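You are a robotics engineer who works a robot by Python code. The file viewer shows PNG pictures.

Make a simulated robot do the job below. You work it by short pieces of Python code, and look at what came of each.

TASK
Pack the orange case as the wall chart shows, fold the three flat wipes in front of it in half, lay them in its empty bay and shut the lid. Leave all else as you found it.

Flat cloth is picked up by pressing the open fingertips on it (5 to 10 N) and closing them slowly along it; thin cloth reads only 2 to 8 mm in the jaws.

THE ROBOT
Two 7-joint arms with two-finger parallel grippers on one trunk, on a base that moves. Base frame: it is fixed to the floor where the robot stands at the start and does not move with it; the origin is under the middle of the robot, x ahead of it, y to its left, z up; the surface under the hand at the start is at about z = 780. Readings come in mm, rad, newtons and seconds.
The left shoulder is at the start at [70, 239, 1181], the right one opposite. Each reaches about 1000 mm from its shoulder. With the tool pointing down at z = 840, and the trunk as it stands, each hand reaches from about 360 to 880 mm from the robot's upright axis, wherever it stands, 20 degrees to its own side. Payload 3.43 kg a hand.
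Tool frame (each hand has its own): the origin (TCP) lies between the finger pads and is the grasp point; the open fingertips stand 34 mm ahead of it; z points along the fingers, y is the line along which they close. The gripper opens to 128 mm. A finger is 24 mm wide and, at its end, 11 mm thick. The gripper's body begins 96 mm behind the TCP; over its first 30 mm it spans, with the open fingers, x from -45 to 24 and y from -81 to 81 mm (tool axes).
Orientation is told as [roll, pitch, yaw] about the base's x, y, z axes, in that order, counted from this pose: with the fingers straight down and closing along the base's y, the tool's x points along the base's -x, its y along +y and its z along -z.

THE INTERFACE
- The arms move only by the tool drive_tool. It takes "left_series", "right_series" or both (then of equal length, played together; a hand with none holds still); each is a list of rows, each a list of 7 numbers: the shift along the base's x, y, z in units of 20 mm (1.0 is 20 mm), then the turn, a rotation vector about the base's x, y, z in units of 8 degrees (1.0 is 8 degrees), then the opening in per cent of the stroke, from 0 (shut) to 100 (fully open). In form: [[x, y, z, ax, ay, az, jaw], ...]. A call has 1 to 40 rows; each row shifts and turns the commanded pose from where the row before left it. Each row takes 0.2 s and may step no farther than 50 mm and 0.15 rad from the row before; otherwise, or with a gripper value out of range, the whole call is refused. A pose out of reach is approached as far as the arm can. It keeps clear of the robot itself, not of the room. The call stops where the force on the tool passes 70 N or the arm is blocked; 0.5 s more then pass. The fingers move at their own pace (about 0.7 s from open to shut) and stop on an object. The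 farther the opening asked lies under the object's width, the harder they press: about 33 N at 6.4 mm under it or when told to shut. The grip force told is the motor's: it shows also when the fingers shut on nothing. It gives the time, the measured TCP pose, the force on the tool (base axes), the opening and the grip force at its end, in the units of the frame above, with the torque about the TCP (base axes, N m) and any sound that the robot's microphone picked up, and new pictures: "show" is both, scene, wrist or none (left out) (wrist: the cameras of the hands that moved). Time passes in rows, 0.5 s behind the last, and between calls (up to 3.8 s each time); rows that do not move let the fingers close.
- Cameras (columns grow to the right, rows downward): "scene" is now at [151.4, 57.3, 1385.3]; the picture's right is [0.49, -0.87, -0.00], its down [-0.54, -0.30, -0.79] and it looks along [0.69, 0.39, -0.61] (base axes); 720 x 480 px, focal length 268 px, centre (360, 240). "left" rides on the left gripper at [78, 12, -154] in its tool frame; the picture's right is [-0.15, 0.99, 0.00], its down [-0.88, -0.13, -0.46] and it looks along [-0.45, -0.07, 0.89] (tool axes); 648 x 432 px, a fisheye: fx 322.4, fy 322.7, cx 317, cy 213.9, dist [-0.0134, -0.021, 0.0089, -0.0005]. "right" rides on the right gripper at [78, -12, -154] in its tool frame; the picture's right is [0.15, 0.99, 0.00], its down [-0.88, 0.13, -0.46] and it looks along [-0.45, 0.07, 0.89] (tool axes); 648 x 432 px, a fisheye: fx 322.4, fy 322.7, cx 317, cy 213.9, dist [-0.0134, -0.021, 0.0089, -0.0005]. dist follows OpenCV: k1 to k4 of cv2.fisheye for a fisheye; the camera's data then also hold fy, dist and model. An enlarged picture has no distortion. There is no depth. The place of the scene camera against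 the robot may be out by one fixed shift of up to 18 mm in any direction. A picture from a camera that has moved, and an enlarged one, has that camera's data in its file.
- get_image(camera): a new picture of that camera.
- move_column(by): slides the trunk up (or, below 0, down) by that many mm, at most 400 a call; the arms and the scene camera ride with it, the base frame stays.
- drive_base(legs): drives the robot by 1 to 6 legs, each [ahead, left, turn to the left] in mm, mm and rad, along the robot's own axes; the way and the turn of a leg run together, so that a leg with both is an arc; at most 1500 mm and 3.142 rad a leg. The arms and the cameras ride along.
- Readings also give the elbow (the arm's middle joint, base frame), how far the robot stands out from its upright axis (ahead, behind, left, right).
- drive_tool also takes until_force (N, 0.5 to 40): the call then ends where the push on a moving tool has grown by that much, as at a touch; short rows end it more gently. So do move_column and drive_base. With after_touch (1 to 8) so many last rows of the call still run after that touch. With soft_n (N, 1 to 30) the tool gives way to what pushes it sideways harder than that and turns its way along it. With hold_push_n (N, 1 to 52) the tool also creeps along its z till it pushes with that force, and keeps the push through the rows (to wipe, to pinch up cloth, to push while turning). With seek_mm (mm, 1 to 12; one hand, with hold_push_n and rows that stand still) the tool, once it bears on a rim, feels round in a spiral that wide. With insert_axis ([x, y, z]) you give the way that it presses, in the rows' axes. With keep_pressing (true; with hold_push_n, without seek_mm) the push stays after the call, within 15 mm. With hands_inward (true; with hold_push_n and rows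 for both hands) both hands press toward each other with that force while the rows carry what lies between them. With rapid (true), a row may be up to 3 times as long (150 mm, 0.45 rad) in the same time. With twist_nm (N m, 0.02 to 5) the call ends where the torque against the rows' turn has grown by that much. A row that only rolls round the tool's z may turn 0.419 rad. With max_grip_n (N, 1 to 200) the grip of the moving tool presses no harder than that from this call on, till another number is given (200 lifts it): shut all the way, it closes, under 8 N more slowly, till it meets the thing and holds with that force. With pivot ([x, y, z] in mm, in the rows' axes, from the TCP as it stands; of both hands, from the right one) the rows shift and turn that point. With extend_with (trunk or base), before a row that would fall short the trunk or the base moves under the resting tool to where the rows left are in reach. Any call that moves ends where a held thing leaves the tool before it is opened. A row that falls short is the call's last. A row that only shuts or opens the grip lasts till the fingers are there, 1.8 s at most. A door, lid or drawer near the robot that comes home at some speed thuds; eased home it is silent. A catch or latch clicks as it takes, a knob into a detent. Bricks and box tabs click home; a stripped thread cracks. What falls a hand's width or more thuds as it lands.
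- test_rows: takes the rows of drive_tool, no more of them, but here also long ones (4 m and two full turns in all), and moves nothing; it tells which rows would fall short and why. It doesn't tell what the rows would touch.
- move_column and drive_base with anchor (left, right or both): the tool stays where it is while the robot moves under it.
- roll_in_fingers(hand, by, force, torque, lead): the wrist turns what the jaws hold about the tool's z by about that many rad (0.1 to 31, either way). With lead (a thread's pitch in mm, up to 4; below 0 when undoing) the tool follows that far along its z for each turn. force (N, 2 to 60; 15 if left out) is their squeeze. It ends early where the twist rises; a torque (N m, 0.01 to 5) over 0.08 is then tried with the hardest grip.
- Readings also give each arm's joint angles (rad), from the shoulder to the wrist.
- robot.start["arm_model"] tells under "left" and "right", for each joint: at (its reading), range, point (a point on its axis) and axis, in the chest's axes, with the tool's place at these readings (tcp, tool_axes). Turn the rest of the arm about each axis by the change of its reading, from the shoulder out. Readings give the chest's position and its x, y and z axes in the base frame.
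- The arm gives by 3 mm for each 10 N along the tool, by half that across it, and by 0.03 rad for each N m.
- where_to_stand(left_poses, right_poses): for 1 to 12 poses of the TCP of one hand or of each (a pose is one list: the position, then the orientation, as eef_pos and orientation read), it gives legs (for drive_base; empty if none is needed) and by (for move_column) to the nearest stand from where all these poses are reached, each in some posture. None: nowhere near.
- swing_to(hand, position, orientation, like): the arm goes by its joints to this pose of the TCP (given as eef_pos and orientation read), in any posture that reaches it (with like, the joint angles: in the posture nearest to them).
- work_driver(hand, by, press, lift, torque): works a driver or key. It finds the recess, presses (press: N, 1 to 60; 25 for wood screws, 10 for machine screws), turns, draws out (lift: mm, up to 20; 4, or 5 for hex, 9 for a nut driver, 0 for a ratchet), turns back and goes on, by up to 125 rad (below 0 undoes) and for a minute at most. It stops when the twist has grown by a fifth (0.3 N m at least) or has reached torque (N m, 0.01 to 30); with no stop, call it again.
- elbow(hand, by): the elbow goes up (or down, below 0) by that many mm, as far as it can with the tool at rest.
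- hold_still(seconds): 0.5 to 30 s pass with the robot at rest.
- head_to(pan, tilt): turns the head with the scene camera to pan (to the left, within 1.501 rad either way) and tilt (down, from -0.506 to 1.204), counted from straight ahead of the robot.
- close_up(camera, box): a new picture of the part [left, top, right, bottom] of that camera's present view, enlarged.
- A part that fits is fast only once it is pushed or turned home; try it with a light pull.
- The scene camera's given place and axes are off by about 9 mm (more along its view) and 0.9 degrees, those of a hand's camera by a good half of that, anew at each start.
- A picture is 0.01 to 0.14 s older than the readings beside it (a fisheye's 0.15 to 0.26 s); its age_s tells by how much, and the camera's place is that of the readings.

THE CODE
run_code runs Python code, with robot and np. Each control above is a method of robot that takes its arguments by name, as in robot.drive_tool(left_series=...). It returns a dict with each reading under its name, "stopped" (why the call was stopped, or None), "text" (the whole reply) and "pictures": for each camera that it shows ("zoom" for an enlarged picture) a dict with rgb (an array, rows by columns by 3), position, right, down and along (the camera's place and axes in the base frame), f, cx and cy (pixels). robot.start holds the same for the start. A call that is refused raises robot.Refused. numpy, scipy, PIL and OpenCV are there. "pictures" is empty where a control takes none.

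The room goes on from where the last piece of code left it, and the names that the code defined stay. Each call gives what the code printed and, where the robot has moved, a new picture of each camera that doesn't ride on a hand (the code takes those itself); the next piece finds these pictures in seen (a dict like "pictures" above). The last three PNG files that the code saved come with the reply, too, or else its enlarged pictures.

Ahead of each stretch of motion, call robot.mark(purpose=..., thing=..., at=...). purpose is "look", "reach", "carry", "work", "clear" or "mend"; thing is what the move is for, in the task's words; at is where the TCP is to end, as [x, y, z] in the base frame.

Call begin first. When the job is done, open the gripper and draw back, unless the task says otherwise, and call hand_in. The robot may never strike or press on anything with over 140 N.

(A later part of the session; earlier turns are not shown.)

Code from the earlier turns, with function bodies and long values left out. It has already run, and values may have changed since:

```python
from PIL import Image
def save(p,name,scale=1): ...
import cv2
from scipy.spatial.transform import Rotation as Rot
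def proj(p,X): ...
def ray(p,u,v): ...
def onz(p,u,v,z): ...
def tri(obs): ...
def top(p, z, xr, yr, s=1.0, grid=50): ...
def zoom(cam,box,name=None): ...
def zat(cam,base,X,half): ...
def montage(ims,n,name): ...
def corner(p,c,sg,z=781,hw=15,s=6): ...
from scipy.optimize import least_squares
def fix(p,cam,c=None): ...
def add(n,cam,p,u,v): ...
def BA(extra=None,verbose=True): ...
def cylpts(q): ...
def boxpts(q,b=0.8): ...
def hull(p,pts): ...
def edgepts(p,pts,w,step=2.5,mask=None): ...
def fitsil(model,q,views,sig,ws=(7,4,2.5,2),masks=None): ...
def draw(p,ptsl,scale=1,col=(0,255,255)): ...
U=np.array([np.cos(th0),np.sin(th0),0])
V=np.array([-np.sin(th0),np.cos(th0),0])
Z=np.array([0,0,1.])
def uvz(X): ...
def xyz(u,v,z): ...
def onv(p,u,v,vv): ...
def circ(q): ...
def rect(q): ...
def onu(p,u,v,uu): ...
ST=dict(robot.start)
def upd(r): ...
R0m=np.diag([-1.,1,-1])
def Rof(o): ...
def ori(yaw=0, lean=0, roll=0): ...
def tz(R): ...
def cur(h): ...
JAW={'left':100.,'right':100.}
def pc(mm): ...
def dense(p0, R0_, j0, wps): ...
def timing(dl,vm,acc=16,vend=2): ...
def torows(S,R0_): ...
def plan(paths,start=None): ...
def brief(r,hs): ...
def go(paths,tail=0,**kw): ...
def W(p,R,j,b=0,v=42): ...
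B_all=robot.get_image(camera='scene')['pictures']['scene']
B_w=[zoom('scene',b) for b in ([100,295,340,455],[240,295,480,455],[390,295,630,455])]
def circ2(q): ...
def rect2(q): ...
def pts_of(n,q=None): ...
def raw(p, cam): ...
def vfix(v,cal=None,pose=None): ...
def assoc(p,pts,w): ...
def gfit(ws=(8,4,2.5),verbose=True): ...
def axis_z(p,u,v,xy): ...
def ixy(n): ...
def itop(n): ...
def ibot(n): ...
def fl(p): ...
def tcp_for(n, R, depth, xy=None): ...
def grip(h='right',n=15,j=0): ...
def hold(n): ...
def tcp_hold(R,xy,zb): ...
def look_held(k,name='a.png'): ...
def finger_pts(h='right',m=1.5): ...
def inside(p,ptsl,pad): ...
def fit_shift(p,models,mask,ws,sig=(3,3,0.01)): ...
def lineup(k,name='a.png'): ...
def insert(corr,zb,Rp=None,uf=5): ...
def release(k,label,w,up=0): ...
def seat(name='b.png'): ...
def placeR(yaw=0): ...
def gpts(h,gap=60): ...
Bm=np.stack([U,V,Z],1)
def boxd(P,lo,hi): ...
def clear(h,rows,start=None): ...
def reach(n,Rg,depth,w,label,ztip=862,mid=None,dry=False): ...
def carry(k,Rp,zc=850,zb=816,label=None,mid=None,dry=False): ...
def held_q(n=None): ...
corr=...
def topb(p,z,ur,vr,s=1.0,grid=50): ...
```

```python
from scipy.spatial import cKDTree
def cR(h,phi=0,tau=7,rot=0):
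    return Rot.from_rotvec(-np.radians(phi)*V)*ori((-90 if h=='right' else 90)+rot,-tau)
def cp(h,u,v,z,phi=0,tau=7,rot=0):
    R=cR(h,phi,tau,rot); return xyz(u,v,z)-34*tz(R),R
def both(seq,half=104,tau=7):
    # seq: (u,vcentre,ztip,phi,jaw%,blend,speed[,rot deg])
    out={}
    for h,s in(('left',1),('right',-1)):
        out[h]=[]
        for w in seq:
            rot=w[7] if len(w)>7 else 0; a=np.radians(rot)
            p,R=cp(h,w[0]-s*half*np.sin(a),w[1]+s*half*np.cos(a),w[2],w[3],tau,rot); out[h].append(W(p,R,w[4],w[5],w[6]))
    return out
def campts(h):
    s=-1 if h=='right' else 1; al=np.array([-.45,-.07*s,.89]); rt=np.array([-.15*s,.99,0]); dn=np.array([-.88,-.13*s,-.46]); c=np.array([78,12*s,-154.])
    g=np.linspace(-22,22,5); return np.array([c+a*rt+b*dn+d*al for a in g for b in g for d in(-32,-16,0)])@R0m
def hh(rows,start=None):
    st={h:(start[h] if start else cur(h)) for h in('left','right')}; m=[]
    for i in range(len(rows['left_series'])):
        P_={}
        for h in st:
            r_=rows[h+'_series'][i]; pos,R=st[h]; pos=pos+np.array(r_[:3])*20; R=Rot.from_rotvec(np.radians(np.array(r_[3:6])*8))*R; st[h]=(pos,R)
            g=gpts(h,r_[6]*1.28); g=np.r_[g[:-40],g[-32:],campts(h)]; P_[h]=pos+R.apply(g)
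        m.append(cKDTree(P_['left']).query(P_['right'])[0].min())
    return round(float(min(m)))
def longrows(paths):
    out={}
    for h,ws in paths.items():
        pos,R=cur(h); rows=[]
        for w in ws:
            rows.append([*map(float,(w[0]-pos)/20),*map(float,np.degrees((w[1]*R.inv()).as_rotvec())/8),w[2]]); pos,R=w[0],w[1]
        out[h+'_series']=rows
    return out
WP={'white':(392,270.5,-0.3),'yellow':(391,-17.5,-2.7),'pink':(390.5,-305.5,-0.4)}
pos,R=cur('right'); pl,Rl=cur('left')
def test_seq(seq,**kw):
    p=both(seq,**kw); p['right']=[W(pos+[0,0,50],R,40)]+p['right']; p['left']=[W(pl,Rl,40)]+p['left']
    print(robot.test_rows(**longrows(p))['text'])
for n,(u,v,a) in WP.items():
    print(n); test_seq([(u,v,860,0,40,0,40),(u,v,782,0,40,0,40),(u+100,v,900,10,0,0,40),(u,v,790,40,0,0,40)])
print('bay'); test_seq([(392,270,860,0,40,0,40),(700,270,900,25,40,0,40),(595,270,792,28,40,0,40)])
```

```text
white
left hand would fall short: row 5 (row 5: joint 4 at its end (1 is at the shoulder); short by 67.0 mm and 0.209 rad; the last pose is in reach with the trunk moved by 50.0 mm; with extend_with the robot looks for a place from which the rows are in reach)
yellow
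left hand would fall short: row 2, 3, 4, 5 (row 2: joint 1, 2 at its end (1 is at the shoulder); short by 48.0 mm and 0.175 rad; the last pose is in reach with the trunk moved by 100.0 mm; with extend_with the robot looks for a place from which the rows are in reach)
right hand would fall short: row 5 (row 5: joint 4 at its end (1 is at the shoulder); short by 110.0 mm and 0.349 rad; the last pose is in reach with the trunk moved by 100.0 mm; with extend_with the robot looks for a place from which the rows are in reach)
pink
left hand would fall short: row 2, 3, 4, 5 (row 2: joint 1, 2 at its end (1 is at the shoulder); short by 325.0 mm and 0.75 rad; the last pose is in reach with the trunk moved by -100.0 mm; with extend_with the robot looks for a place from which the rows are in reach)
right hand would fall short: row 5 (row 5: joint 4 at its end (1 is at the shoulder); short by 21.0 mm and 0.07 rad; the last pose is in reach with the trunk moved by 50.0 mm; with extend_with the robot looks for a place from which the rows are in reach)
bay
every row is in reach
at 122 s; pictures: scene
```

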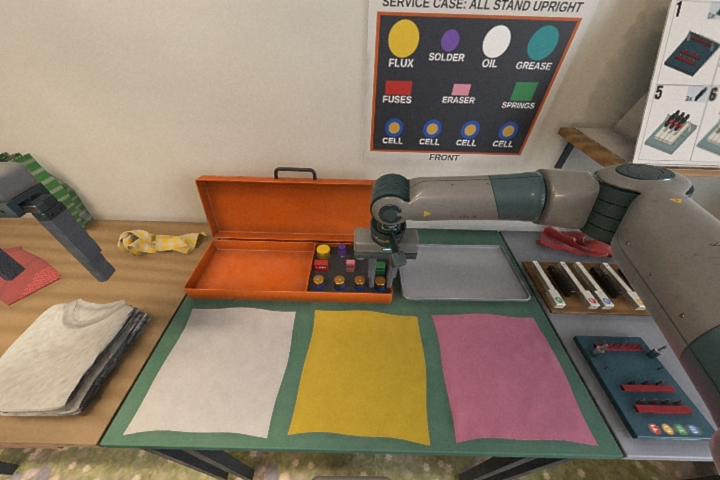

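```python
import re
def test_seq(seq,off=(0,0,0),short=True,**kw):
    seq=[(w[0]-off[0],w[1]-off[1],w[2]-off[2],*w[3:]) for w in seq]
    p=both(seq,**kw); p['right']=[W(pos+[0,0,50],R,40)]+p['right']; p['left']=[W(pl,Rl,40)]+p['left']
    t=robot.test_rows(**longrows(p))['text']
    if short: t=' | '.join(re.sub(r'\(1 is at the shoulder\)','',l.split('; the last')[0].split('; another')[0].split('; with ext')[0]).replace(' hand would fall short','') for l in t.split('\n'))
    return t
def foldseq(n):
    u,v,a=WP[n]; return [(u,v,850,0,40,0,40),(u,v,782,0,40,0,40),(u+100,v,900,10,0,0,40),(u+10,v,790,35,0,0,40)]
bay=[(400,270,860,0,40,0,40),(700,270,900,25,40,0,40),(595,270,792,28,40,0,40)]
for off in [(0,0,100),(-60,0,50),(-100,0,0),(-100,0,100),(-100,-150,50),(-150,-150,0)]:
    print(off)
    for n in WP: print('  ',n,test_seq(foldseq(n),off))
    print('   bay',test_seq(bay,off))
```

```text
(0, 0, 100)
   white left: row 3, 5 (row 3: joint 1 at its end ; short by 10.0 mm and 0.0 rad
   yellow left: row 2, 3, 4, 5 (row 2: joint 1, 2 at its end ; short by 112.0 mm and 0.367 rad | right: row 5 (row 5: joint 5 at its end ; short by 36.0 mm and 0.105 rad
   pink left: row 2, 3, 4, 5 (row 2: joint 1, 2 at its end ; short by 365.0 mm and 0.803 rad
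   bay left: row 4 (row 4: joint 1, 5 at its end ; short by 74.0 mm and 0.035 rad
(-60, 0, 50)
   white left: row 5 (row 5: joint 1, 5 at its end ; short by 27.0 mm and 0.07 rad
   yellow left: row 2, 3, 4, 5 (row 2: joint 1, 2 at its end ; short by 82.0 mm and 0.297 rad
   pink left: row 2, 3, 4, 5 (row 2: joint 1, 2 at its end ; short by 346.0 mm and 0.768 rad
   bay left: row 4 (row 4: joint 1, 2, 5 at its end ; short by 14.0 mm and 0.0 rad
(-100, 0, 0)
   white every row is in reach
   yellow left: row 2, 3, 4, 5 (row 2: joint 1, 2 at its end ; short by 60.0 mm and 0.227 rad
   pink left: row 2, 3, 4, 5 (row 2: joint 1, 2 at its end ; short by 333.0 mm and 0.75 rad
   bay every row is in reach
(-100, 0, 100)
   white left: row 3, 5 (row 3: joint 1, 2 at its end ; short by 21.0 mm and 0.0 rad
   yellow left: row 2, 3, 4, 5 (row 2: joint 1, 2 at its end ; short by 118.0 mm and 0.384 rad | right: row 5 (row 5: joint 5 at its end ; short by 12.0 mm and 0.035 rad
   pink left: row 2, 3, 4, 5 (row 2: joint 1, 2 at its end ; short by 369.0 mm and 0.803 rad
   bay left: row 3, 4 (row 3: joint 1, 2 at its end ; short by 83.0 mm and 0.122 rad
(-100, -150, 50)
   white right: row 5 (row 5: the arm would meet the robot's body; short by 10.0 mm and 0.035 rad
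   yellow left: row 3, 4, 5 (row 3: joint 1, 2 at its end ; short by 33.0 mm and 0.0 rad
   pink left: row 2, 3, 4, 5 (row 2: joint 1, 2 at its end ; short by 209.0 mm and 0.593 rad
   bay left: row 3, 4 (row 3: joint 1, 2 at its end ; short by 20.0 mm and 0.035 rad | right: row 3, 4 (row 3: joint 2 at its end ; short by 190.0 mm and 0.297 rad; no clear posture reaches the last pose from here; it does with the base 100.0 mm ahead and 0.0 to the left; it does with the tool turned by [0.209, -0.122, 0.07] rad about the base axes
(-150, -150, 0)
   white right: row 4 (row 4: joint 2 at its end ; short by 102.0 mm and 0.122 rad
   yellow left: row 5 (row 5: joint 1, 2, 5 at its end ; short by 11.0 mm and 0.035 rad
   pink left: row 2, 3, 4, 5 (row 2: joint 1, 2 at its end ; short by 199.0 mm and 0.559 rad
   bay left: row 3, 4 (row 3: joint 1, 2 at its end ; short by 49.0 mm and 0.07 rad | right: row 3, 4 (row 3: joint 2 at its end ; short by 262.0 mm and 0.401 rad; no clear posture reaches the last pose from here; it does with the base 100.0 mm ahead and 0.0 to the left; it does with the tool turned by [0.436, -0.262, 0.14] rad about the base axes
at 122 s; pictures: scene
```

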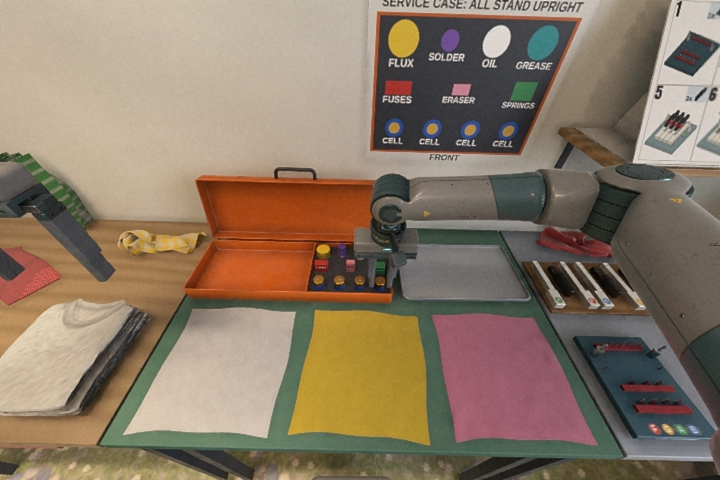

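```python
AM=robot.start['arm_model']
def fk(h,q,chest=None):
    m=AM[h]; Rr=np.eye(3); t=np.zeros(3); pts=[]
    for i in range(7):
        a=np.array(m['axis'][i]); a=a/np.linalg.norm(a); p=np.array(m['point'][i]); Ri=Rot.from_rotvec(a*(q[i]-m['at'][i])).as_matrix()
        pts.append(Rr@p+t); t=Rr@(p-Ri@p)+t; Rr=Rr@Ri
    tcp=Rr@np.array(m['tcp'])+t; Ax=Rr@np.array(m['tool_axes']).T
    cpos,cax=chest if chest else (np.array(ST['chest position']),np.array(ST['chest axes']).T)
    return cpos+cax@tcp,cax@Ax,[cpos+cax@p for p in pts]
def ik(h,p,R,q0,chest=None,wq=3.0):
    lo,hi=np.array(AM[h]['range']).T; T=R.as_matrix()@R0m
    def res(q):
        a,A,_=fk(h,q,chest); return np.r_[a-p,Rot.from_matrix(A@T.T).as_rotvec()*300,(q-q0)*wq]
    s=least_squares(res,np.clip(q0,lo+.02,hi-.02),bounds=(lo+.01,hi-.01)); return s.x,np.linalg.norm(s.fun[:6])
for h in('left','right'): print(fk(h,ST[h+'_joint angles'])[0].round(1),ST[h+'_eef_pos'])
qr=np.array(ST['right_joint angles']); Mv=np.eye(3)-2*np.outer(V,V)
a,A,pts=fk('right',qr); print('right elbow',uvz(pts[3]).round(0))
import itertools
best=[]
for sg in itertools.product((1,-1),repeat=5):
    q=qr*np.array([1,1,sg[0],1,sg[1],sg[2],sg[3]]); b,Bx,p2=fk('left',q)
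    best.append((np.linalg.norm(b-Mv@a)+np.linalg.norm(p2[3]-Mv@pts[3])+100*np.linalg.norm(Bx[:,0]-Mv@A[:,0]),sg[:4]))
print(sorted(best)[:3])
def test_right(seq,off,mirror):
    seq=[(w[0]-off[0],(w[1]-off[1])*(-1 if mirror else 1),w[2]-off[2],*w[3:]) for w in seq]
    p={'right':[W(pos+[0,0,50],R,40)]+both(seq)['right']}
    t=robot.test_rows(**longrows(p))['text']; return t.split('; the last')[0].split('; another')[0].split('; with ext')[0]
for off in [(-60,0,0),(-100,0,0),(-100,-15,0),(-80,0,30)]:
    print(off)
    for n,sq in [(n,foldseq(n)) for n in WP]+[('bay',bay)]: print('  ',n,'R:',test_right(sq,off,0),'| L:',test_right(sq,off,1))
```

```text
[ 272.5  550.  1062.6] [275.3, 552.8, 1060.1]
[565.3 104.3 858.8] [568.2, 106.4, 856.1]
right elbow [ 475. -385. 1142.]
[(np.float64(19.159525397872148), (1, 1, 1, 1)), (np.float64(19.159525397872148), (1, 1, 1, 1)), (np.float64(163.94235964107745), (1, -1, -1, -1))]
(-60, 0, 0)
   white R: every row is in reach | L: every row is in reach
   yellow R: right hand would fall short: row 5 (row 5: joint 4 at its end (1 is at the shoulder); short by 26.0 mm and 0.07 rad | L: every row is in reach
   pink R: every row is in reach | L: every row is in reach
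   bay R: every row is in reach | L: every row is in reach
(-100, 0, 0)
   white R: every row is in reach | L: every row is in reach
   yellow R: every row is in reach | L: every row is in reach
   pink R: every row is in reach | L: every row is in reach
   bay R: every row is in reach | L: every row is in reach
(-100, -15, 0)
   white R: every row is in reach | L: every row is in reach
   yellow R: every row is in reach | L: every row is in reach
   pink R: every row is in reach | L: every row is in reach
   bay R: every row is in reach | L: every row is in reach
(-80, 0, 30)
   white R: every row is in reach | L: every row is in reach
   yellow R: every row is in reach | L: every row is in reach
   pink R: every row is in reach | L: every row is in reach
   bay R: every row is in reach | L: every row is in reach
at 122 s; pictures: scene
```

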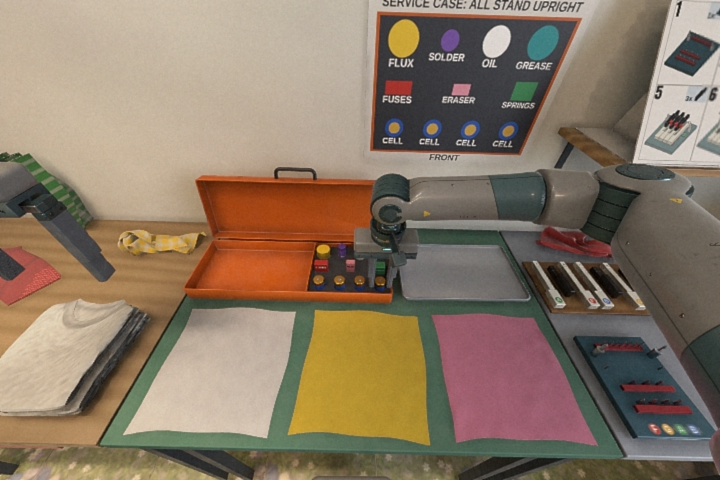

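```python
u,v,a=WP['white']
pr,Rr_=cp('right',u+100,v-104,875)
pos,R=cur('right')
pth={'right':[W(pos+[0,0,55],R,JAW['right'],25,30),W(pr,Rr_,pc(50))]}
rows=plan(pth); print(robot.test_rows(**rows)['text'],clear('right',rows['right_series']))
robot.mark(purpose='reach',thing='white wipe',at=fl(cp('right',u,v-104,782)[0]))
r=go(pth,max_grip_n=200)
s=seat()
r=upd(robot.drive_base(legs=[[-100,0,-0.006]])); brief(r,['left','right']); print(ST['robot x, y, heading'])
# left posture
pL,RL=cp('left',u,v+104,880)
q0=np.array([1.3,0.9,-1.5,2.0,-1.7,1.4,-0.9]); qL,e=ik('left',pL,RL,q0); print(qL.round(2),e,uvz(fk('left',qL)[2][3]).round(0))
qa=np.array(ST['left_joint angles'])
for t in np.linspace(0,1,9):
    a_,A,pts=fk('left',qa+(qL-qa)*t); print(uvz(a_).round(0),(A[:,2]@Bm).round(2),uvz(pts[3]).round(0))
print(ST['right_joint angles'])
```

```text
every row is in reach {'lid': 131, 'shelf': 363, 'wall': 220}
t=126.1 stop=None
 right uvz=[492.1 162.7 909.3] o=[0.005, 0.113, -1.286] F=[0.5, 0.5, 0.3] gap=49.0 gF=0.1 elb=[ 498. -204. 1133.] right joints allow a turn about the tool's z of: [2.967, -3.142]
t=128.2 stop=None
 left uvz=[ 322.9  449.  1060.2] o=[-0.002, 0.004, 0.285] F=[0.0, -0.5, 0.2] gap=127.9 gF=0.2 elb=[  41.  635. 1328.]
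 right uvz=[392.8 157.9 909.3] o=[0.005, 0.113, -1.295] F=[-0.1, 0.1, 0.6] gap=49.0 gF=0.1 elb=[ 396. -210. 1133.]
[-94.0, -29.2, 0.287]
[ 1.38  1.23 -1.43  2.06 -1.56  1.48 -0.75] 0.011415464823369418 [ 140.  633. 1151.]
[ 319.  447. 1063.] [ 0. -0. -1.] [  40.  636. 1327.]
[ 308.  477. 1044.] [ 0.02 -0.04 -1.  ] [   8.  651. 1296.]
[ 302.  492. 1018.] [ 0.03 -0.09 -1.  ] [ -10.  661. 1259.]
[304. 491. 989.] [ 0.04 -0.15 -0.99] [ -12.  667. 1219.]
[313. 477. 961.] [ 0.03 -0.19 -0.98] [   0.  668. 1184.]
[329. 454. 938.] [ 0.02 -0.22 -0.97] [  25.  665. 1156.]
[349. 427. 922.] [ 0.01 -0.22 -0.97] [  60.  658. 1139.]
[370. 400. 914.] [-0.   -0.19 -0.98] [ 100.  647. 1137.]
[392. 379. 914.] [ 0.   -0.12 -0.99] [ 140.  633. 1151.]
[1.459, 0.003, -1.534, 1.7, -1.7, 1.508, 0.129]
at 128 s; pictures: scene, b.png
```

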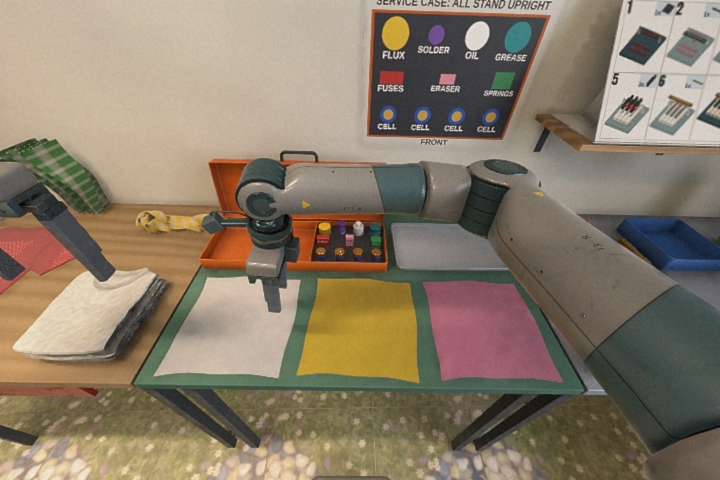

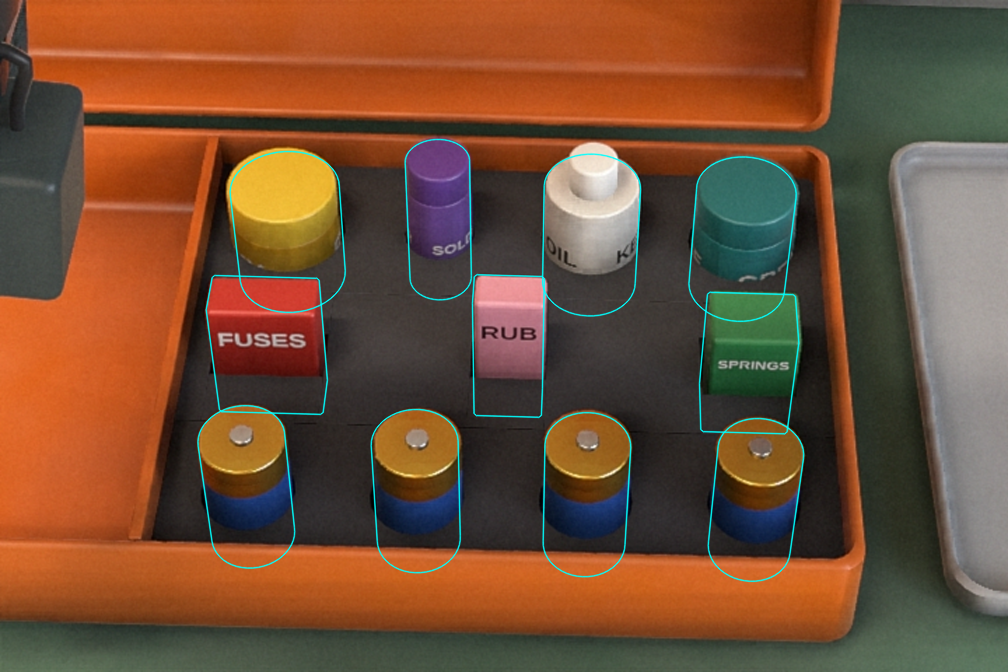

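```python
z_=fix(zoom('scene',[170,170,350,330]),'scene1'); pos,R=cur('right')
Image.fromarray(draw(z_,[pos+R.apply(campts('right'))]+finger_pts('right',0),1.3)).save('a.png')
pL,RL=cp('left',u,v+112,880); qL,e=ik('left',pL,RL,qL)
robot.mark(purpose='reach',thing='white wipe',at=fl(cp('left',u,v+104,782)[0]))
try:
    r=upd(robot.swing_to(hand='left',position=fl(pL),orientation=[float(x) for x in RL.as_euler('xyz')],like=[float(x) for x in qL])); brief(r,['left','right']); print(ST['left_joint angles'])
except robot.Refused as e: print('refused',e)
```

```text
t=133.9 stop=None
 left uvz=[391.8 387.  914.2] o=[0.0, 0.124, 1.855] F=[-0.3, 0.0, -0.5] gap=127.9 gF=0.2 elb=[ 133.  635. 1147.]
 right uvz=[393.2 157.9 909.2] o=[0.005, 0.113, -1.295] F=[0.3, 0.0, 0.0] gap=49.0 gF=0.1 elb=[ 396. -209. 1133.]
[1.332, 1.251, -1.361, 2.07, -1.564, 1.499, -0.763]
at 134 s; pictures: scene, a.png
```

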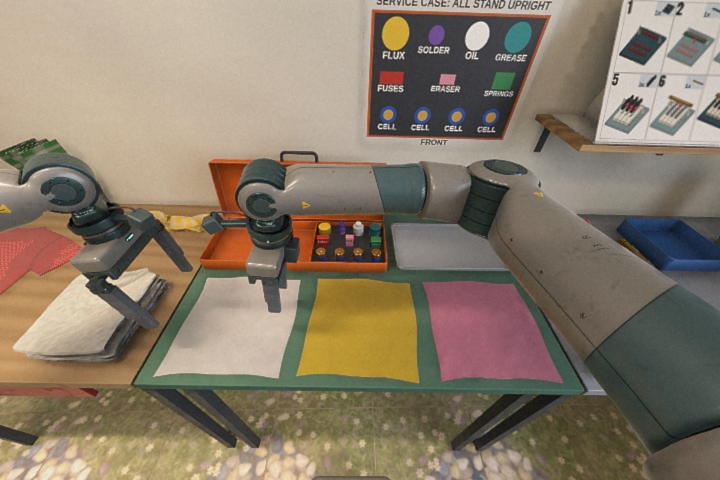

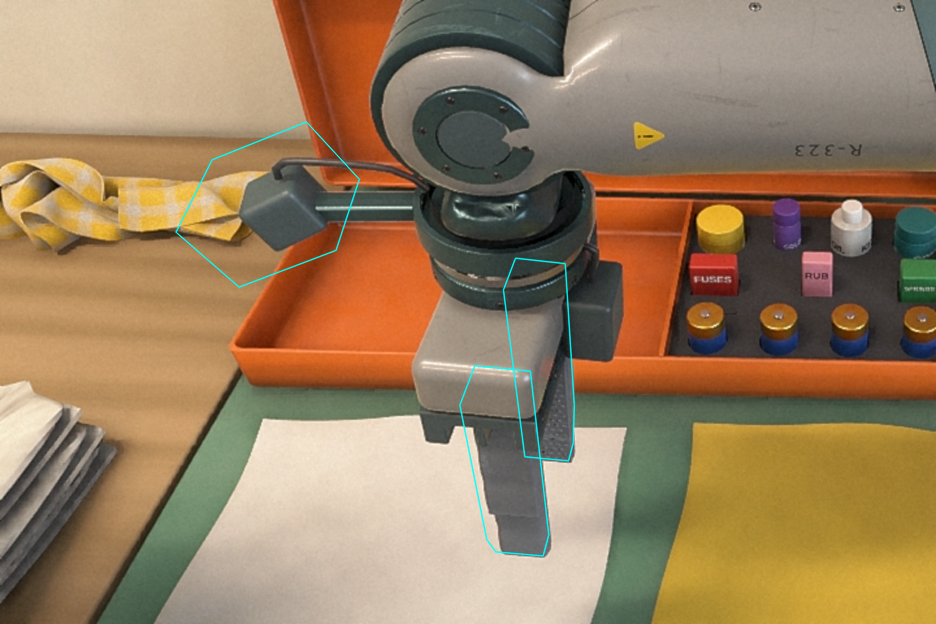

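```python
def campts(h):
    s=-1 if h=='right' else 1; al=np.array([-.45,-.07*s,.89]); rt=np.array([-.15*s,.99,0]); dn=np.array([-.88,-.13*s,-.46]); c=np.array([78,12*s,-154.])
    g=np.linspace(-13,13,5); return np.array([c+a*rt+b*dn+d*al for a in g for b in g for d in(-22,-11,0)])@R0m
def sview(ur=(230,740),vr=(-460,440),s=1.4,z=781,name='t0.png',grid=50):
    sb=fix(robot.get_image(camera='scene')['pictures']['scene'],'scene1')
    c=np.array([xyz(a,b,z) for a in ur for b in vr]); uv=proj(sb,c); l,t=np.maximum(uv.min(0),0); r_,b=np.minimum(uv.max(0),[720,480])
    p=fix(zoom('scene',[l,t,r_,b]),'scene1'); im=topb(p,z,ur,vr,s,grid)
    if name: Image.fromarray(im).save(name)
    return p,im
sview((230,560),(100,440),2.2,grid=20)
z_=fix(zoom('scene',[20,140,320,340]),'scene1')
Image.fromarray(draw(z_,[cur(h)[0]+cur(h)[1].apply(campts(h)) for h in('left','right')]+finger_pts('left',0),1.3)).save('a.png')
for tau in(0,3,5):
    pth=both([(u,v,830,0,pc(50),20,30),(u,v,788,0,pc(50),0,20)],tau=tau); rows=plan(pth); print(tau,robot.test_rows(**rows)['text'],hh(rows))
```

```text
0 every row is in reach 5
3 every row is in reach 27
5 every row is in reach 41
at 134 s; pictures: scene, t0.png, a.png
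```

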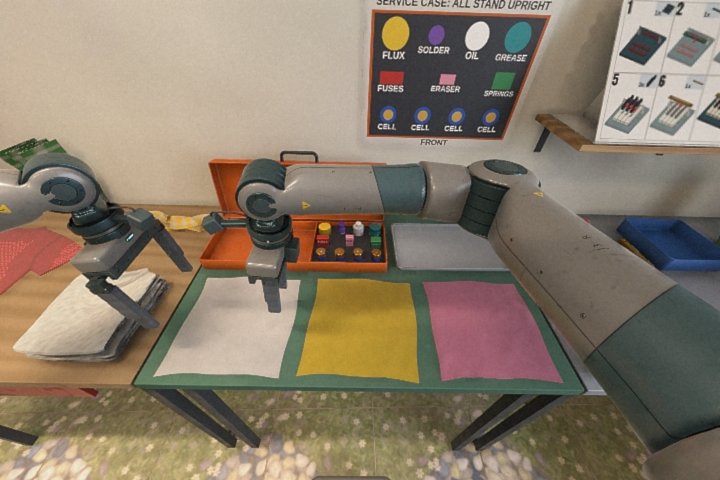

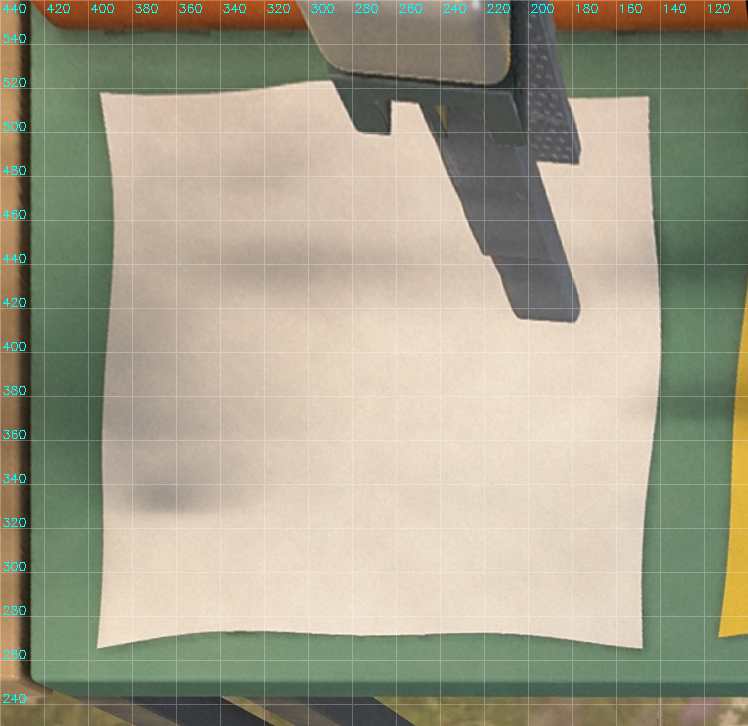

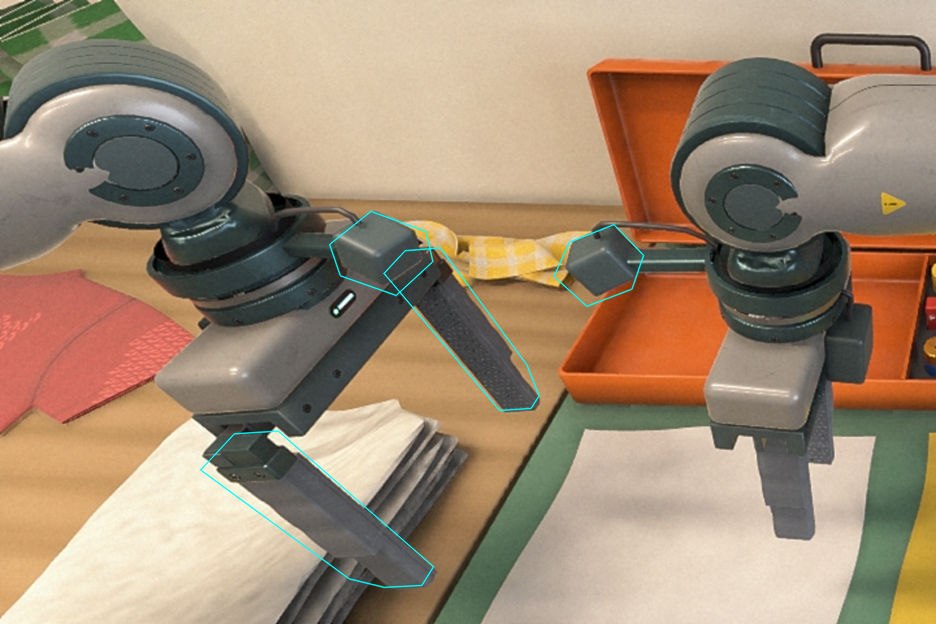

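```python
TAU=2.5; u,v=392,269
robot.mark(purpose='reach',thing='white wipe',at=fl(cp('right',u,v-104,782)[0]))
r=go(both([(u,v,825,0,pc(50),20,30),(u,v,787,0,pc(50),0,16)],tau=TAU),max_grip_n=200)
def press(op,n=4,f=7):
    rows=[[0,0,0,0,0,0,pc(op)]]*n
    r=upd(robot.drive_tool(left_series=rows,right_series=rows,hold_push_n=f)); brief(r,['left','right']); return r
def pinch(op,f=7,pre=4,step=4.5):
    ops=[op]*pre+list(np.arange(op-step,8,-step))+[4,0,0,0]
    rows=[[0,0,0,0,0,0,pc(o)] for o in ops]
    r=upd(robot.drive_tool(left_series=rows,right_series=rows,hold_push_n=f)); JAW['left']=JAW['right']=0; brief(r,['left','right']); return r
def hands(name='a.png',box=(170,40,480,350)):
    montage([zoom(h,box)['rgb'] for h in('left','right')],2,name)
robot.mark(purpose='work',thing='white wipe',at=fl(cp('right',u,v-104,782)[0]))
r=pinch(50,pre=5)
hands()
```

```text
t=135.7 stop=None
 left uvz=[391.8 374.5 820.6] o=[-0.002, 0.045, 1.855] F=[-0.1, 0.2, 0.1] gap=50.4 gF=0.0 elb=[ 152.  621. 1110.]
 right uvz=[392.2 163.2 821.1] o=[0.002, 0.044, -1.286] F=[0.3, -0.1, 0.4] gap=49.0 gF=0.1 elb=[ 386. -186. 1088.] left joints allow a turn about the tool's z of: [2.269, -3.665] right joints allow a turn about the tool's z of: [3.142, -2.967]
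t=138.3 stop=stopped in row 8 (right hand): the held thing left the tool; the commanded pose is now the measured one
 left uvz=[392.3 374.  816.3] o=[0.004, 0.04, 1.857] F=[-0.4, 0.2, 1.3] gap=34.1 gF=0.4 elb=[ 155.  619. 1108.]
 right uvz=[391.9 163.9 816.3] o=[0.0, 0.04, -1.286] F=[0.6, 0.7, 1.0] gap=34.6 gF=0.8 elb=[ 386. -185. 1085.] left joints allow a turn about the tool's z of: [2.269, -3.665] right joints allow a turn about the tool's z of: [3.142, -2.967] stopped in row 8 (right hand): the held thing left the tool; the commanded pose is now the measured one
at 138 s; pictures: scene, a.png
```

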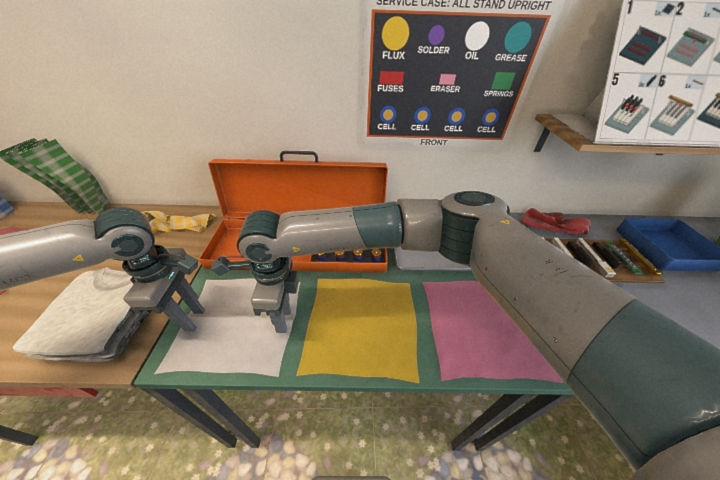

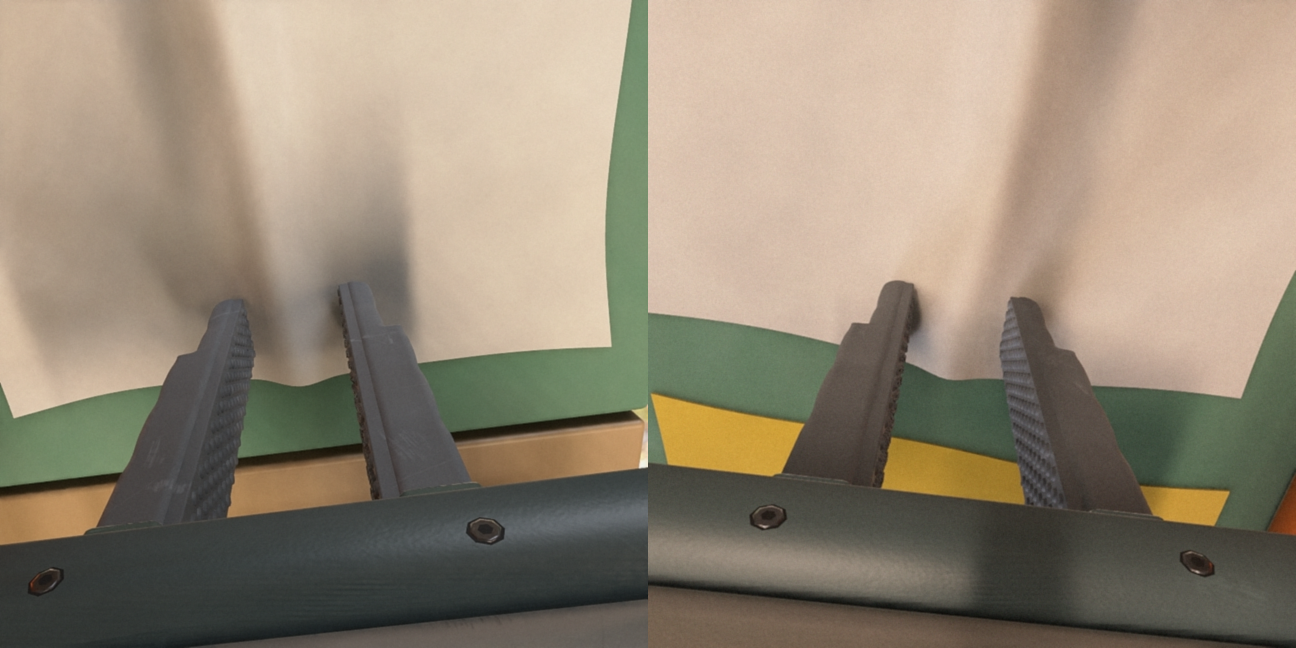

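```python
r=pinch(34.3,pre=3)
hands()
```

```text
t=146.6 stop=None
 left uvz=[392.5 373.7 816.1] o=[0.0, 0.042, 1.859] F=[1.0, -1.3, 7.4] gap=2.9 gF=7.5 elb=[ 155.  619. 1107.]
 right uvz=[391.5 163.9 816. ] o=[0.002, 0.042, -1.286] F=[0.0, 0.1, 6.7] gap=2.9 gF=8.9 elb=[ 385. -184. 1085.] left joints allow a turn about the tool's z of: [2.269, -3.665] right joints allow a turn about the tool's z of: [3.142, -2.967]
at 147 s; pictures: scene, a.png
```

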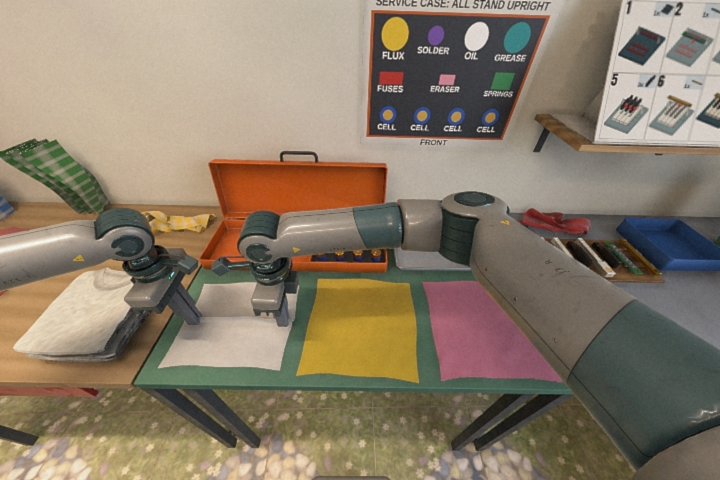

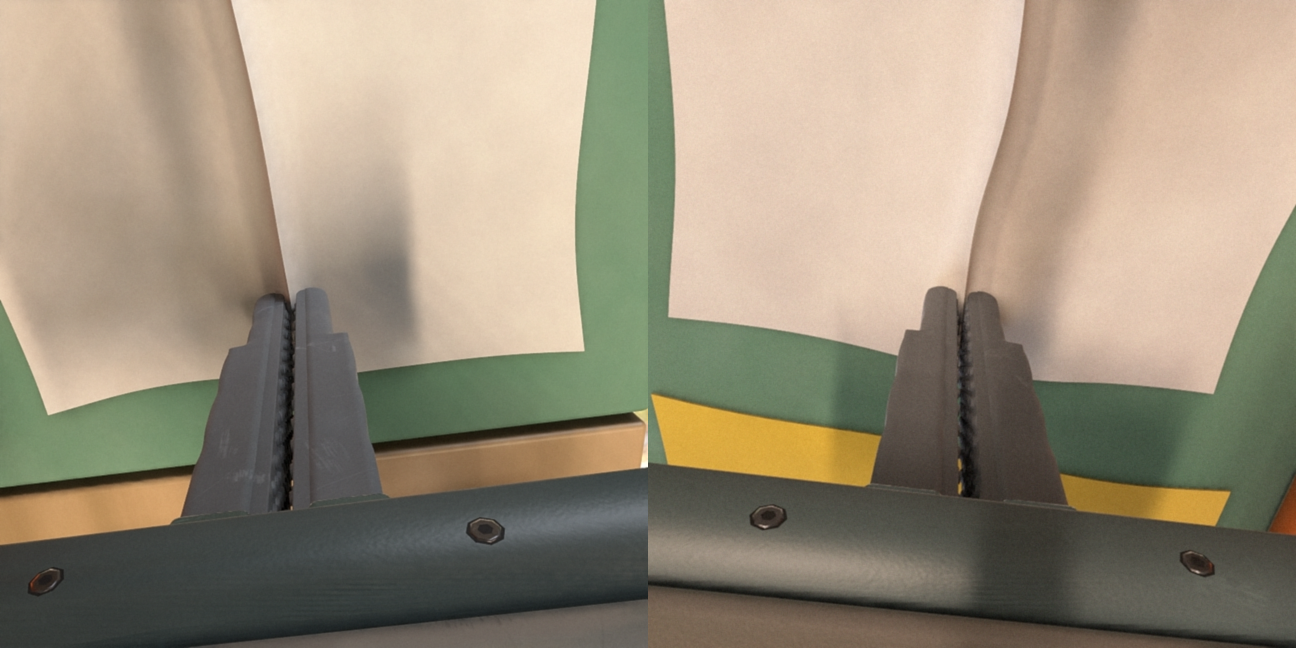

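```python
sview((230,560),(100,440),2.0,grid=20)
def g2(seq,half=105,**kw):
    p=both(seq,half=half,tau=TAU); rows=plan(p); t=robot.test_rows(**rows)['text']
    c={h:clear(h,rows[h+'_series'])['lid'] for h in p}; d=hh(rows)
    if 'every row is in reach' not in t or d<12 or min(c.values())<10: print('NOT RUN',t,c,d); return None
    return go(p,**kw)
robot.mark(purpose='work',thing='white wipe',at=fl(cp('right',400,v-105,790,35)[0]))
r=g2([(u+8,v,875,0,0,40,22),(u+95,v,905,8,0,0,22)])
hands(); zoom('scene',[110,190,350,350],'b.png');
```

```text
t=149.9 stop=None
 left uvz=[482.1 375.6 935.9] o=[-0.138, 0.045, 1.85] F=[1.2, -3.8, -0.1] gap=2.9 gF=7.0 elb=[ 192.  606. 1143.]
 right uvz=[483.  163.3 935.2] o=[0.134, 0.045, -1.279] F=[-0.5, 1.7, -0.2] gap=2.9 gF=8.2 elb=[ 396. -185. 1168.] left joints allow a turn about the tool's z of: [2.094, -3.665] right joints allow a turn about the tool's z of: [3.316, -2.793]
at 151 s; pictures: scene, t0.png, a.png, b.png
```

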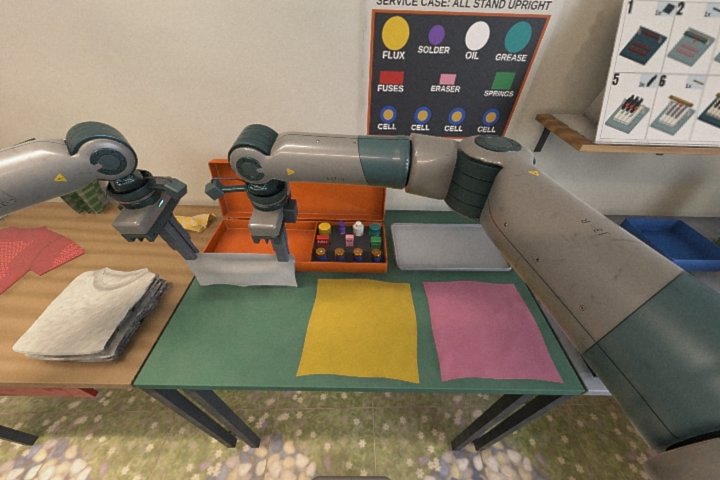

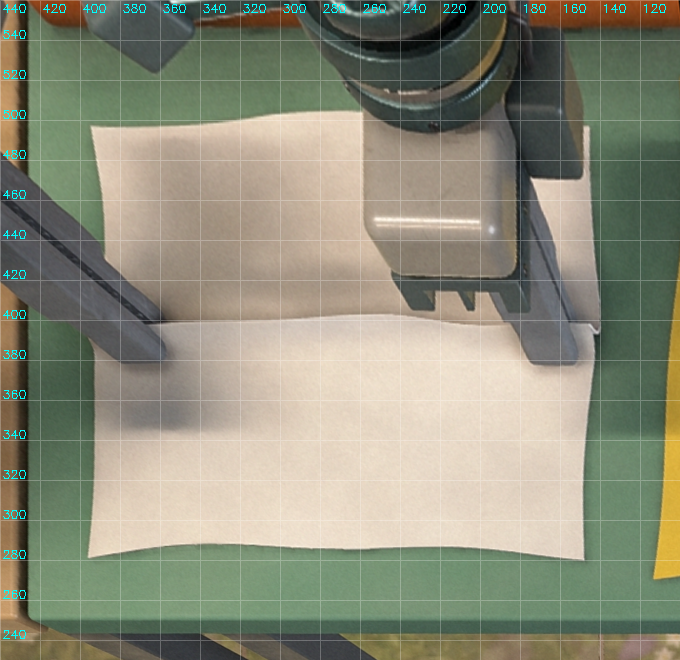

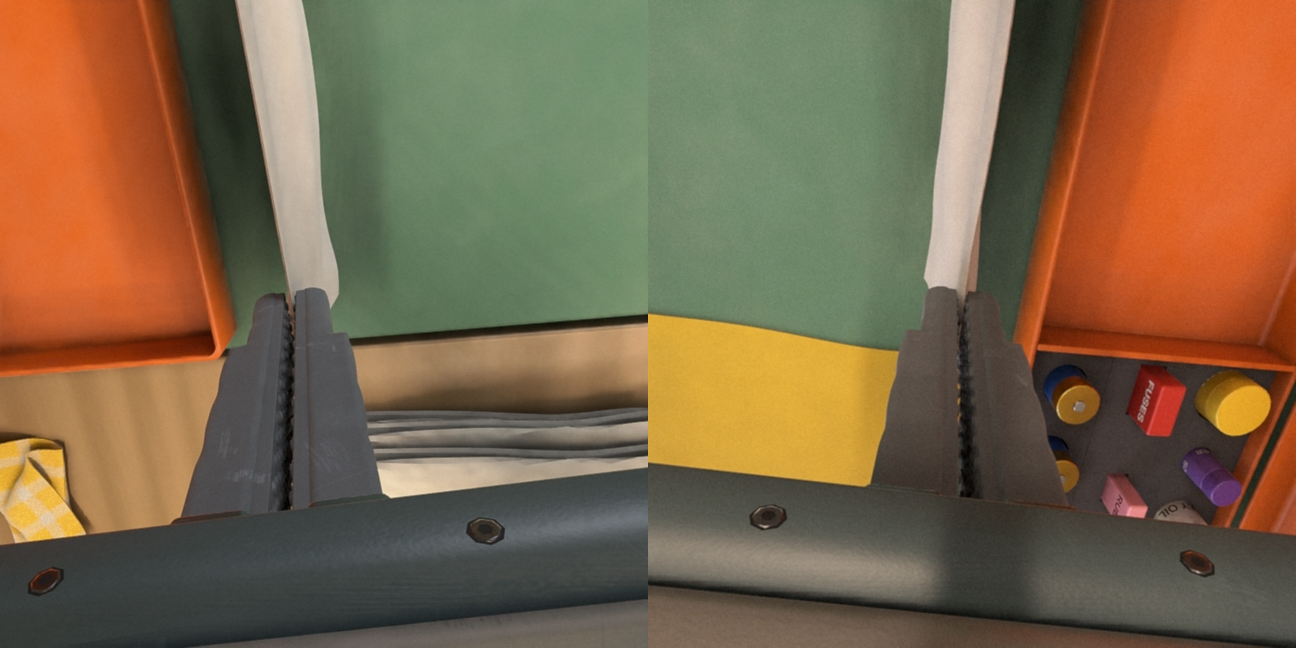

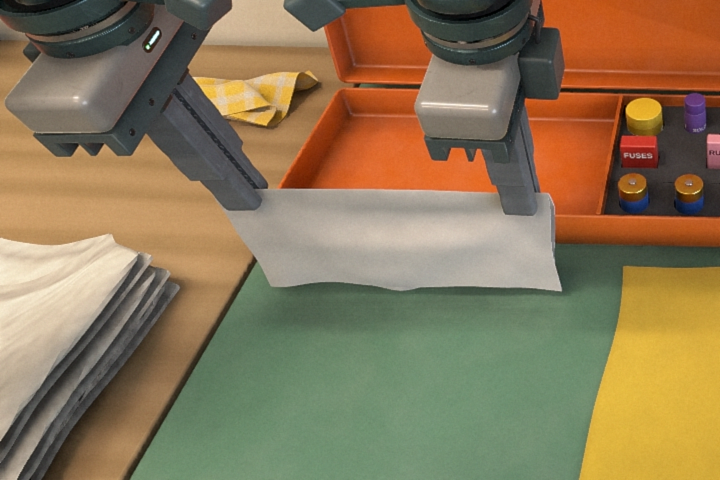

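```python
r=g2([(477,v,884,12,0,20,16),(388,v,802,32,0,20,20),(374,v,792,35,0,0,10)],half=104)
def letgo(u,v,z,phi,op=22,nxt=None,label='wipe',half=104):
    s,c=np.sin(np.radians(phi)),np.cos(np.radians(phi))
    robot.mark(purpose='clear',thing=label,at=fl(cp('right',u-45*s,v-half,z+45*c,phi)[0]))
    p=both([(u-1,v,z+op/2*s,phi,pc(op),0,3),(u-22*s-8,v,z+op/2*s+22*c-4,phi,pc(op),8,10),(u-55*s,v,z+op/2*s+55*c,phi-8,pc(op+10),0,20)],half=half,tau=TAU)
    return go(p)
if r and r['stopped'] is None:
    zoom('scene',[110,190,350,380],'b.png')
    letgo(374,v,792,35,label='white wipe')
    sview((230,560),(100,440),2.0,grid=20); hands()
```

```text
t=154.4 stop=None
 left uvz=[354.8 374.6 820. ] o=[-0.609, 0.035, 1.833] F=[0.0, -3.9, 0.8] gap=2.6 gF=6.9 elb=[  49.  657. 1120.]
 right uvz=[354.2 163.3 820.1] o=[0.616, 0.035, -1.262] F=[1.4, 0.5, 0.8] gap=2.9 gF=8.5 elb=[ 378. -132. 1100.] left joints allow a turn about the tool's z of: [2.793, -3.316] right joints allow a turn about the tool's z of: [2.967, -1.92]
t=156.2 stop=None
 left uvz=[339.6 375.5 837.8] o=[-0.607, 0.037, 1.826] F=[-0.4, -2.6, 1.1] gap=23.5 gF=0.2 elb=[  35.  661. 1133.]
 right uvz=[333.6 163.2 843.4] o=[0.597, 0.033, -1.262] F=[2.1, -0.9, 0.1] gap=23.0 gF=0.1 elb=[ 379. -126. 1110.] left hand out of reach, approached as far as the arm can: row 5 (row 5: joint 4 at its end (1 is at the shoulder); short by 8.0 mm and 0.017 rad) left joints allow a turn about the tool's z of: [2.793, -3.316] right joints allow a turn about the tool's z of: [2.618, -2.094]
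at 156 s; pictures: scene, b.png, t0.png, a.png
```

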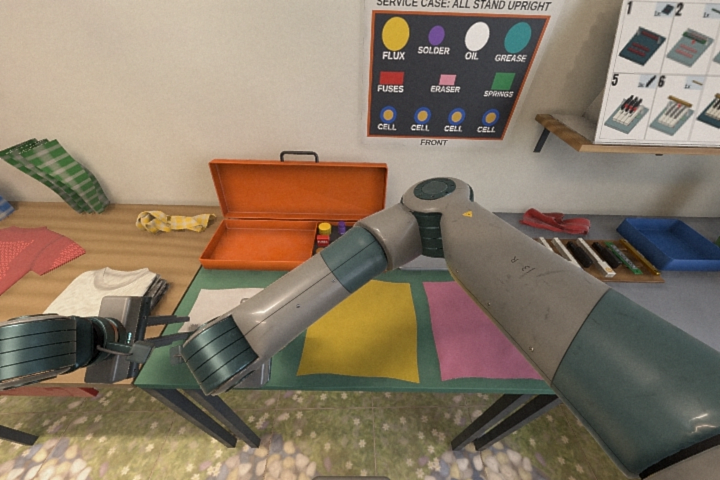

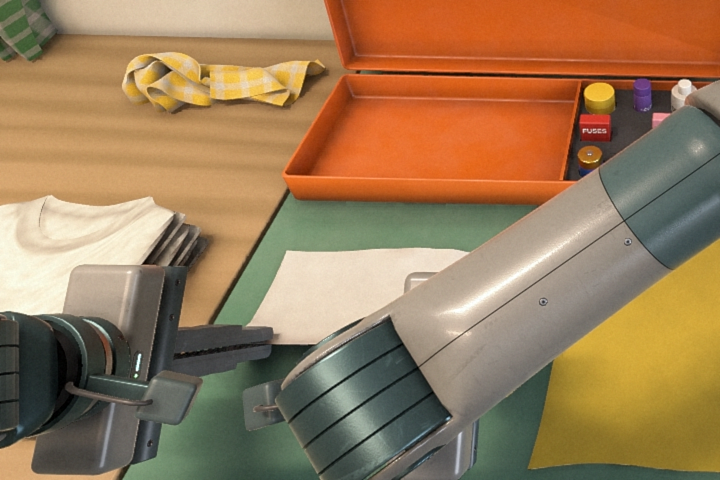

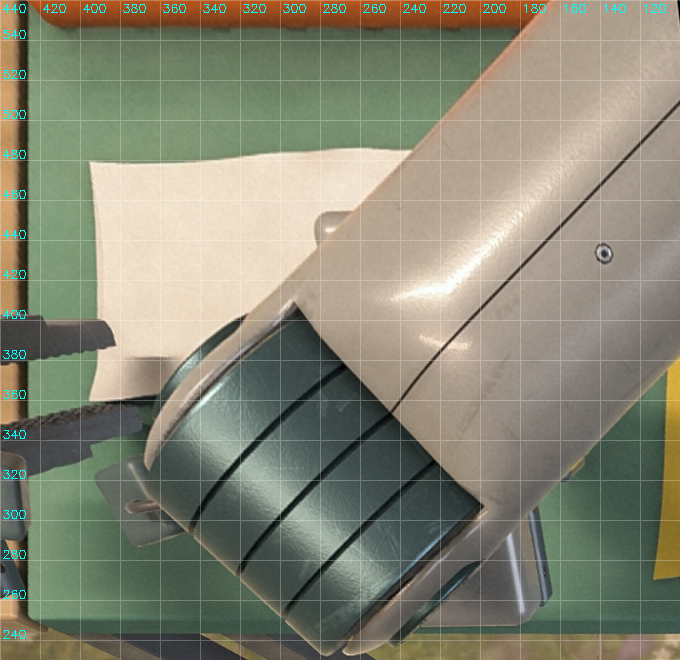

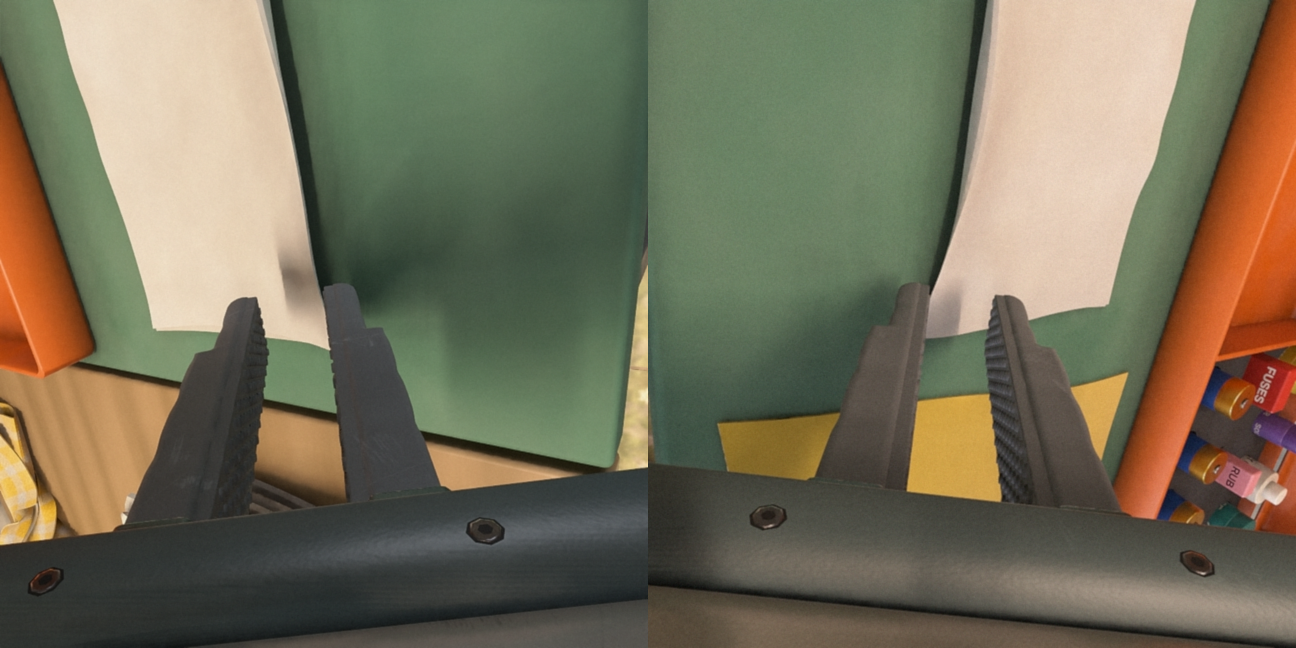

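```python
JAW['left']=JAW['right']=pc(23)
def plan_from(seq,start,j0,half=104):
    keep=dict(JAW); JAW['left']=JAW['right']=j0
    rows=plan(both(seq,half=half,tau=TAU),start); JAW.update(keep); return rows
u,v,a=391,-19.5,-2.7
appr=[(366,269,848,24,pc(32),25,22),(388,v,838,0,pc(50),25,42,a),(u,v,787,0,pc(50),0,16,a)]
later=[(u+8,v,875,0,0,40,22,a),(502,v,905,8,0,0,22),(492,v,884,12,0,20,16),(403,v,802,28,0,20,20),(389,v,791,30,0,0,10),(372,v,818,30,0,0,10),(372,v,848,20,0,0,10)]
print(robot.test_rows(**longrows(both(appr+later,tau=TAU)))['text'])
robot.mark(purpose='reach',thing='yellow wipe',at=fl(cp('right',u,v-104,782)[0]))
r=g2(appr,half=104)
sview((230,560),(-200,440),1.6,grid=20); hands()
```

```text
every row is in reach
t=160.4 stop=None
 left uvz=[396.1  85.1 820.3] o=[0.0, 0.038, 1.805] F=[0.0, 0.0, 0.2] gap=48.5 gF=0.1 elb=[ 330.  427. 1038.]
 right uvz=[ 386.  -125.   820.9] o=[-0.004, 0.044, -1.335] F=[0.5, 0.0, 0.3] gap=49.9 gF=0.0 elb=[ 327. -466. 1105.] left joints allow a turn about the tool's z of: [2.967, -3.316] right joints allow a turn about the tool's z of: [3.142, -2.967]
at 160 s; pictures: scene, t0.png, a.png
```

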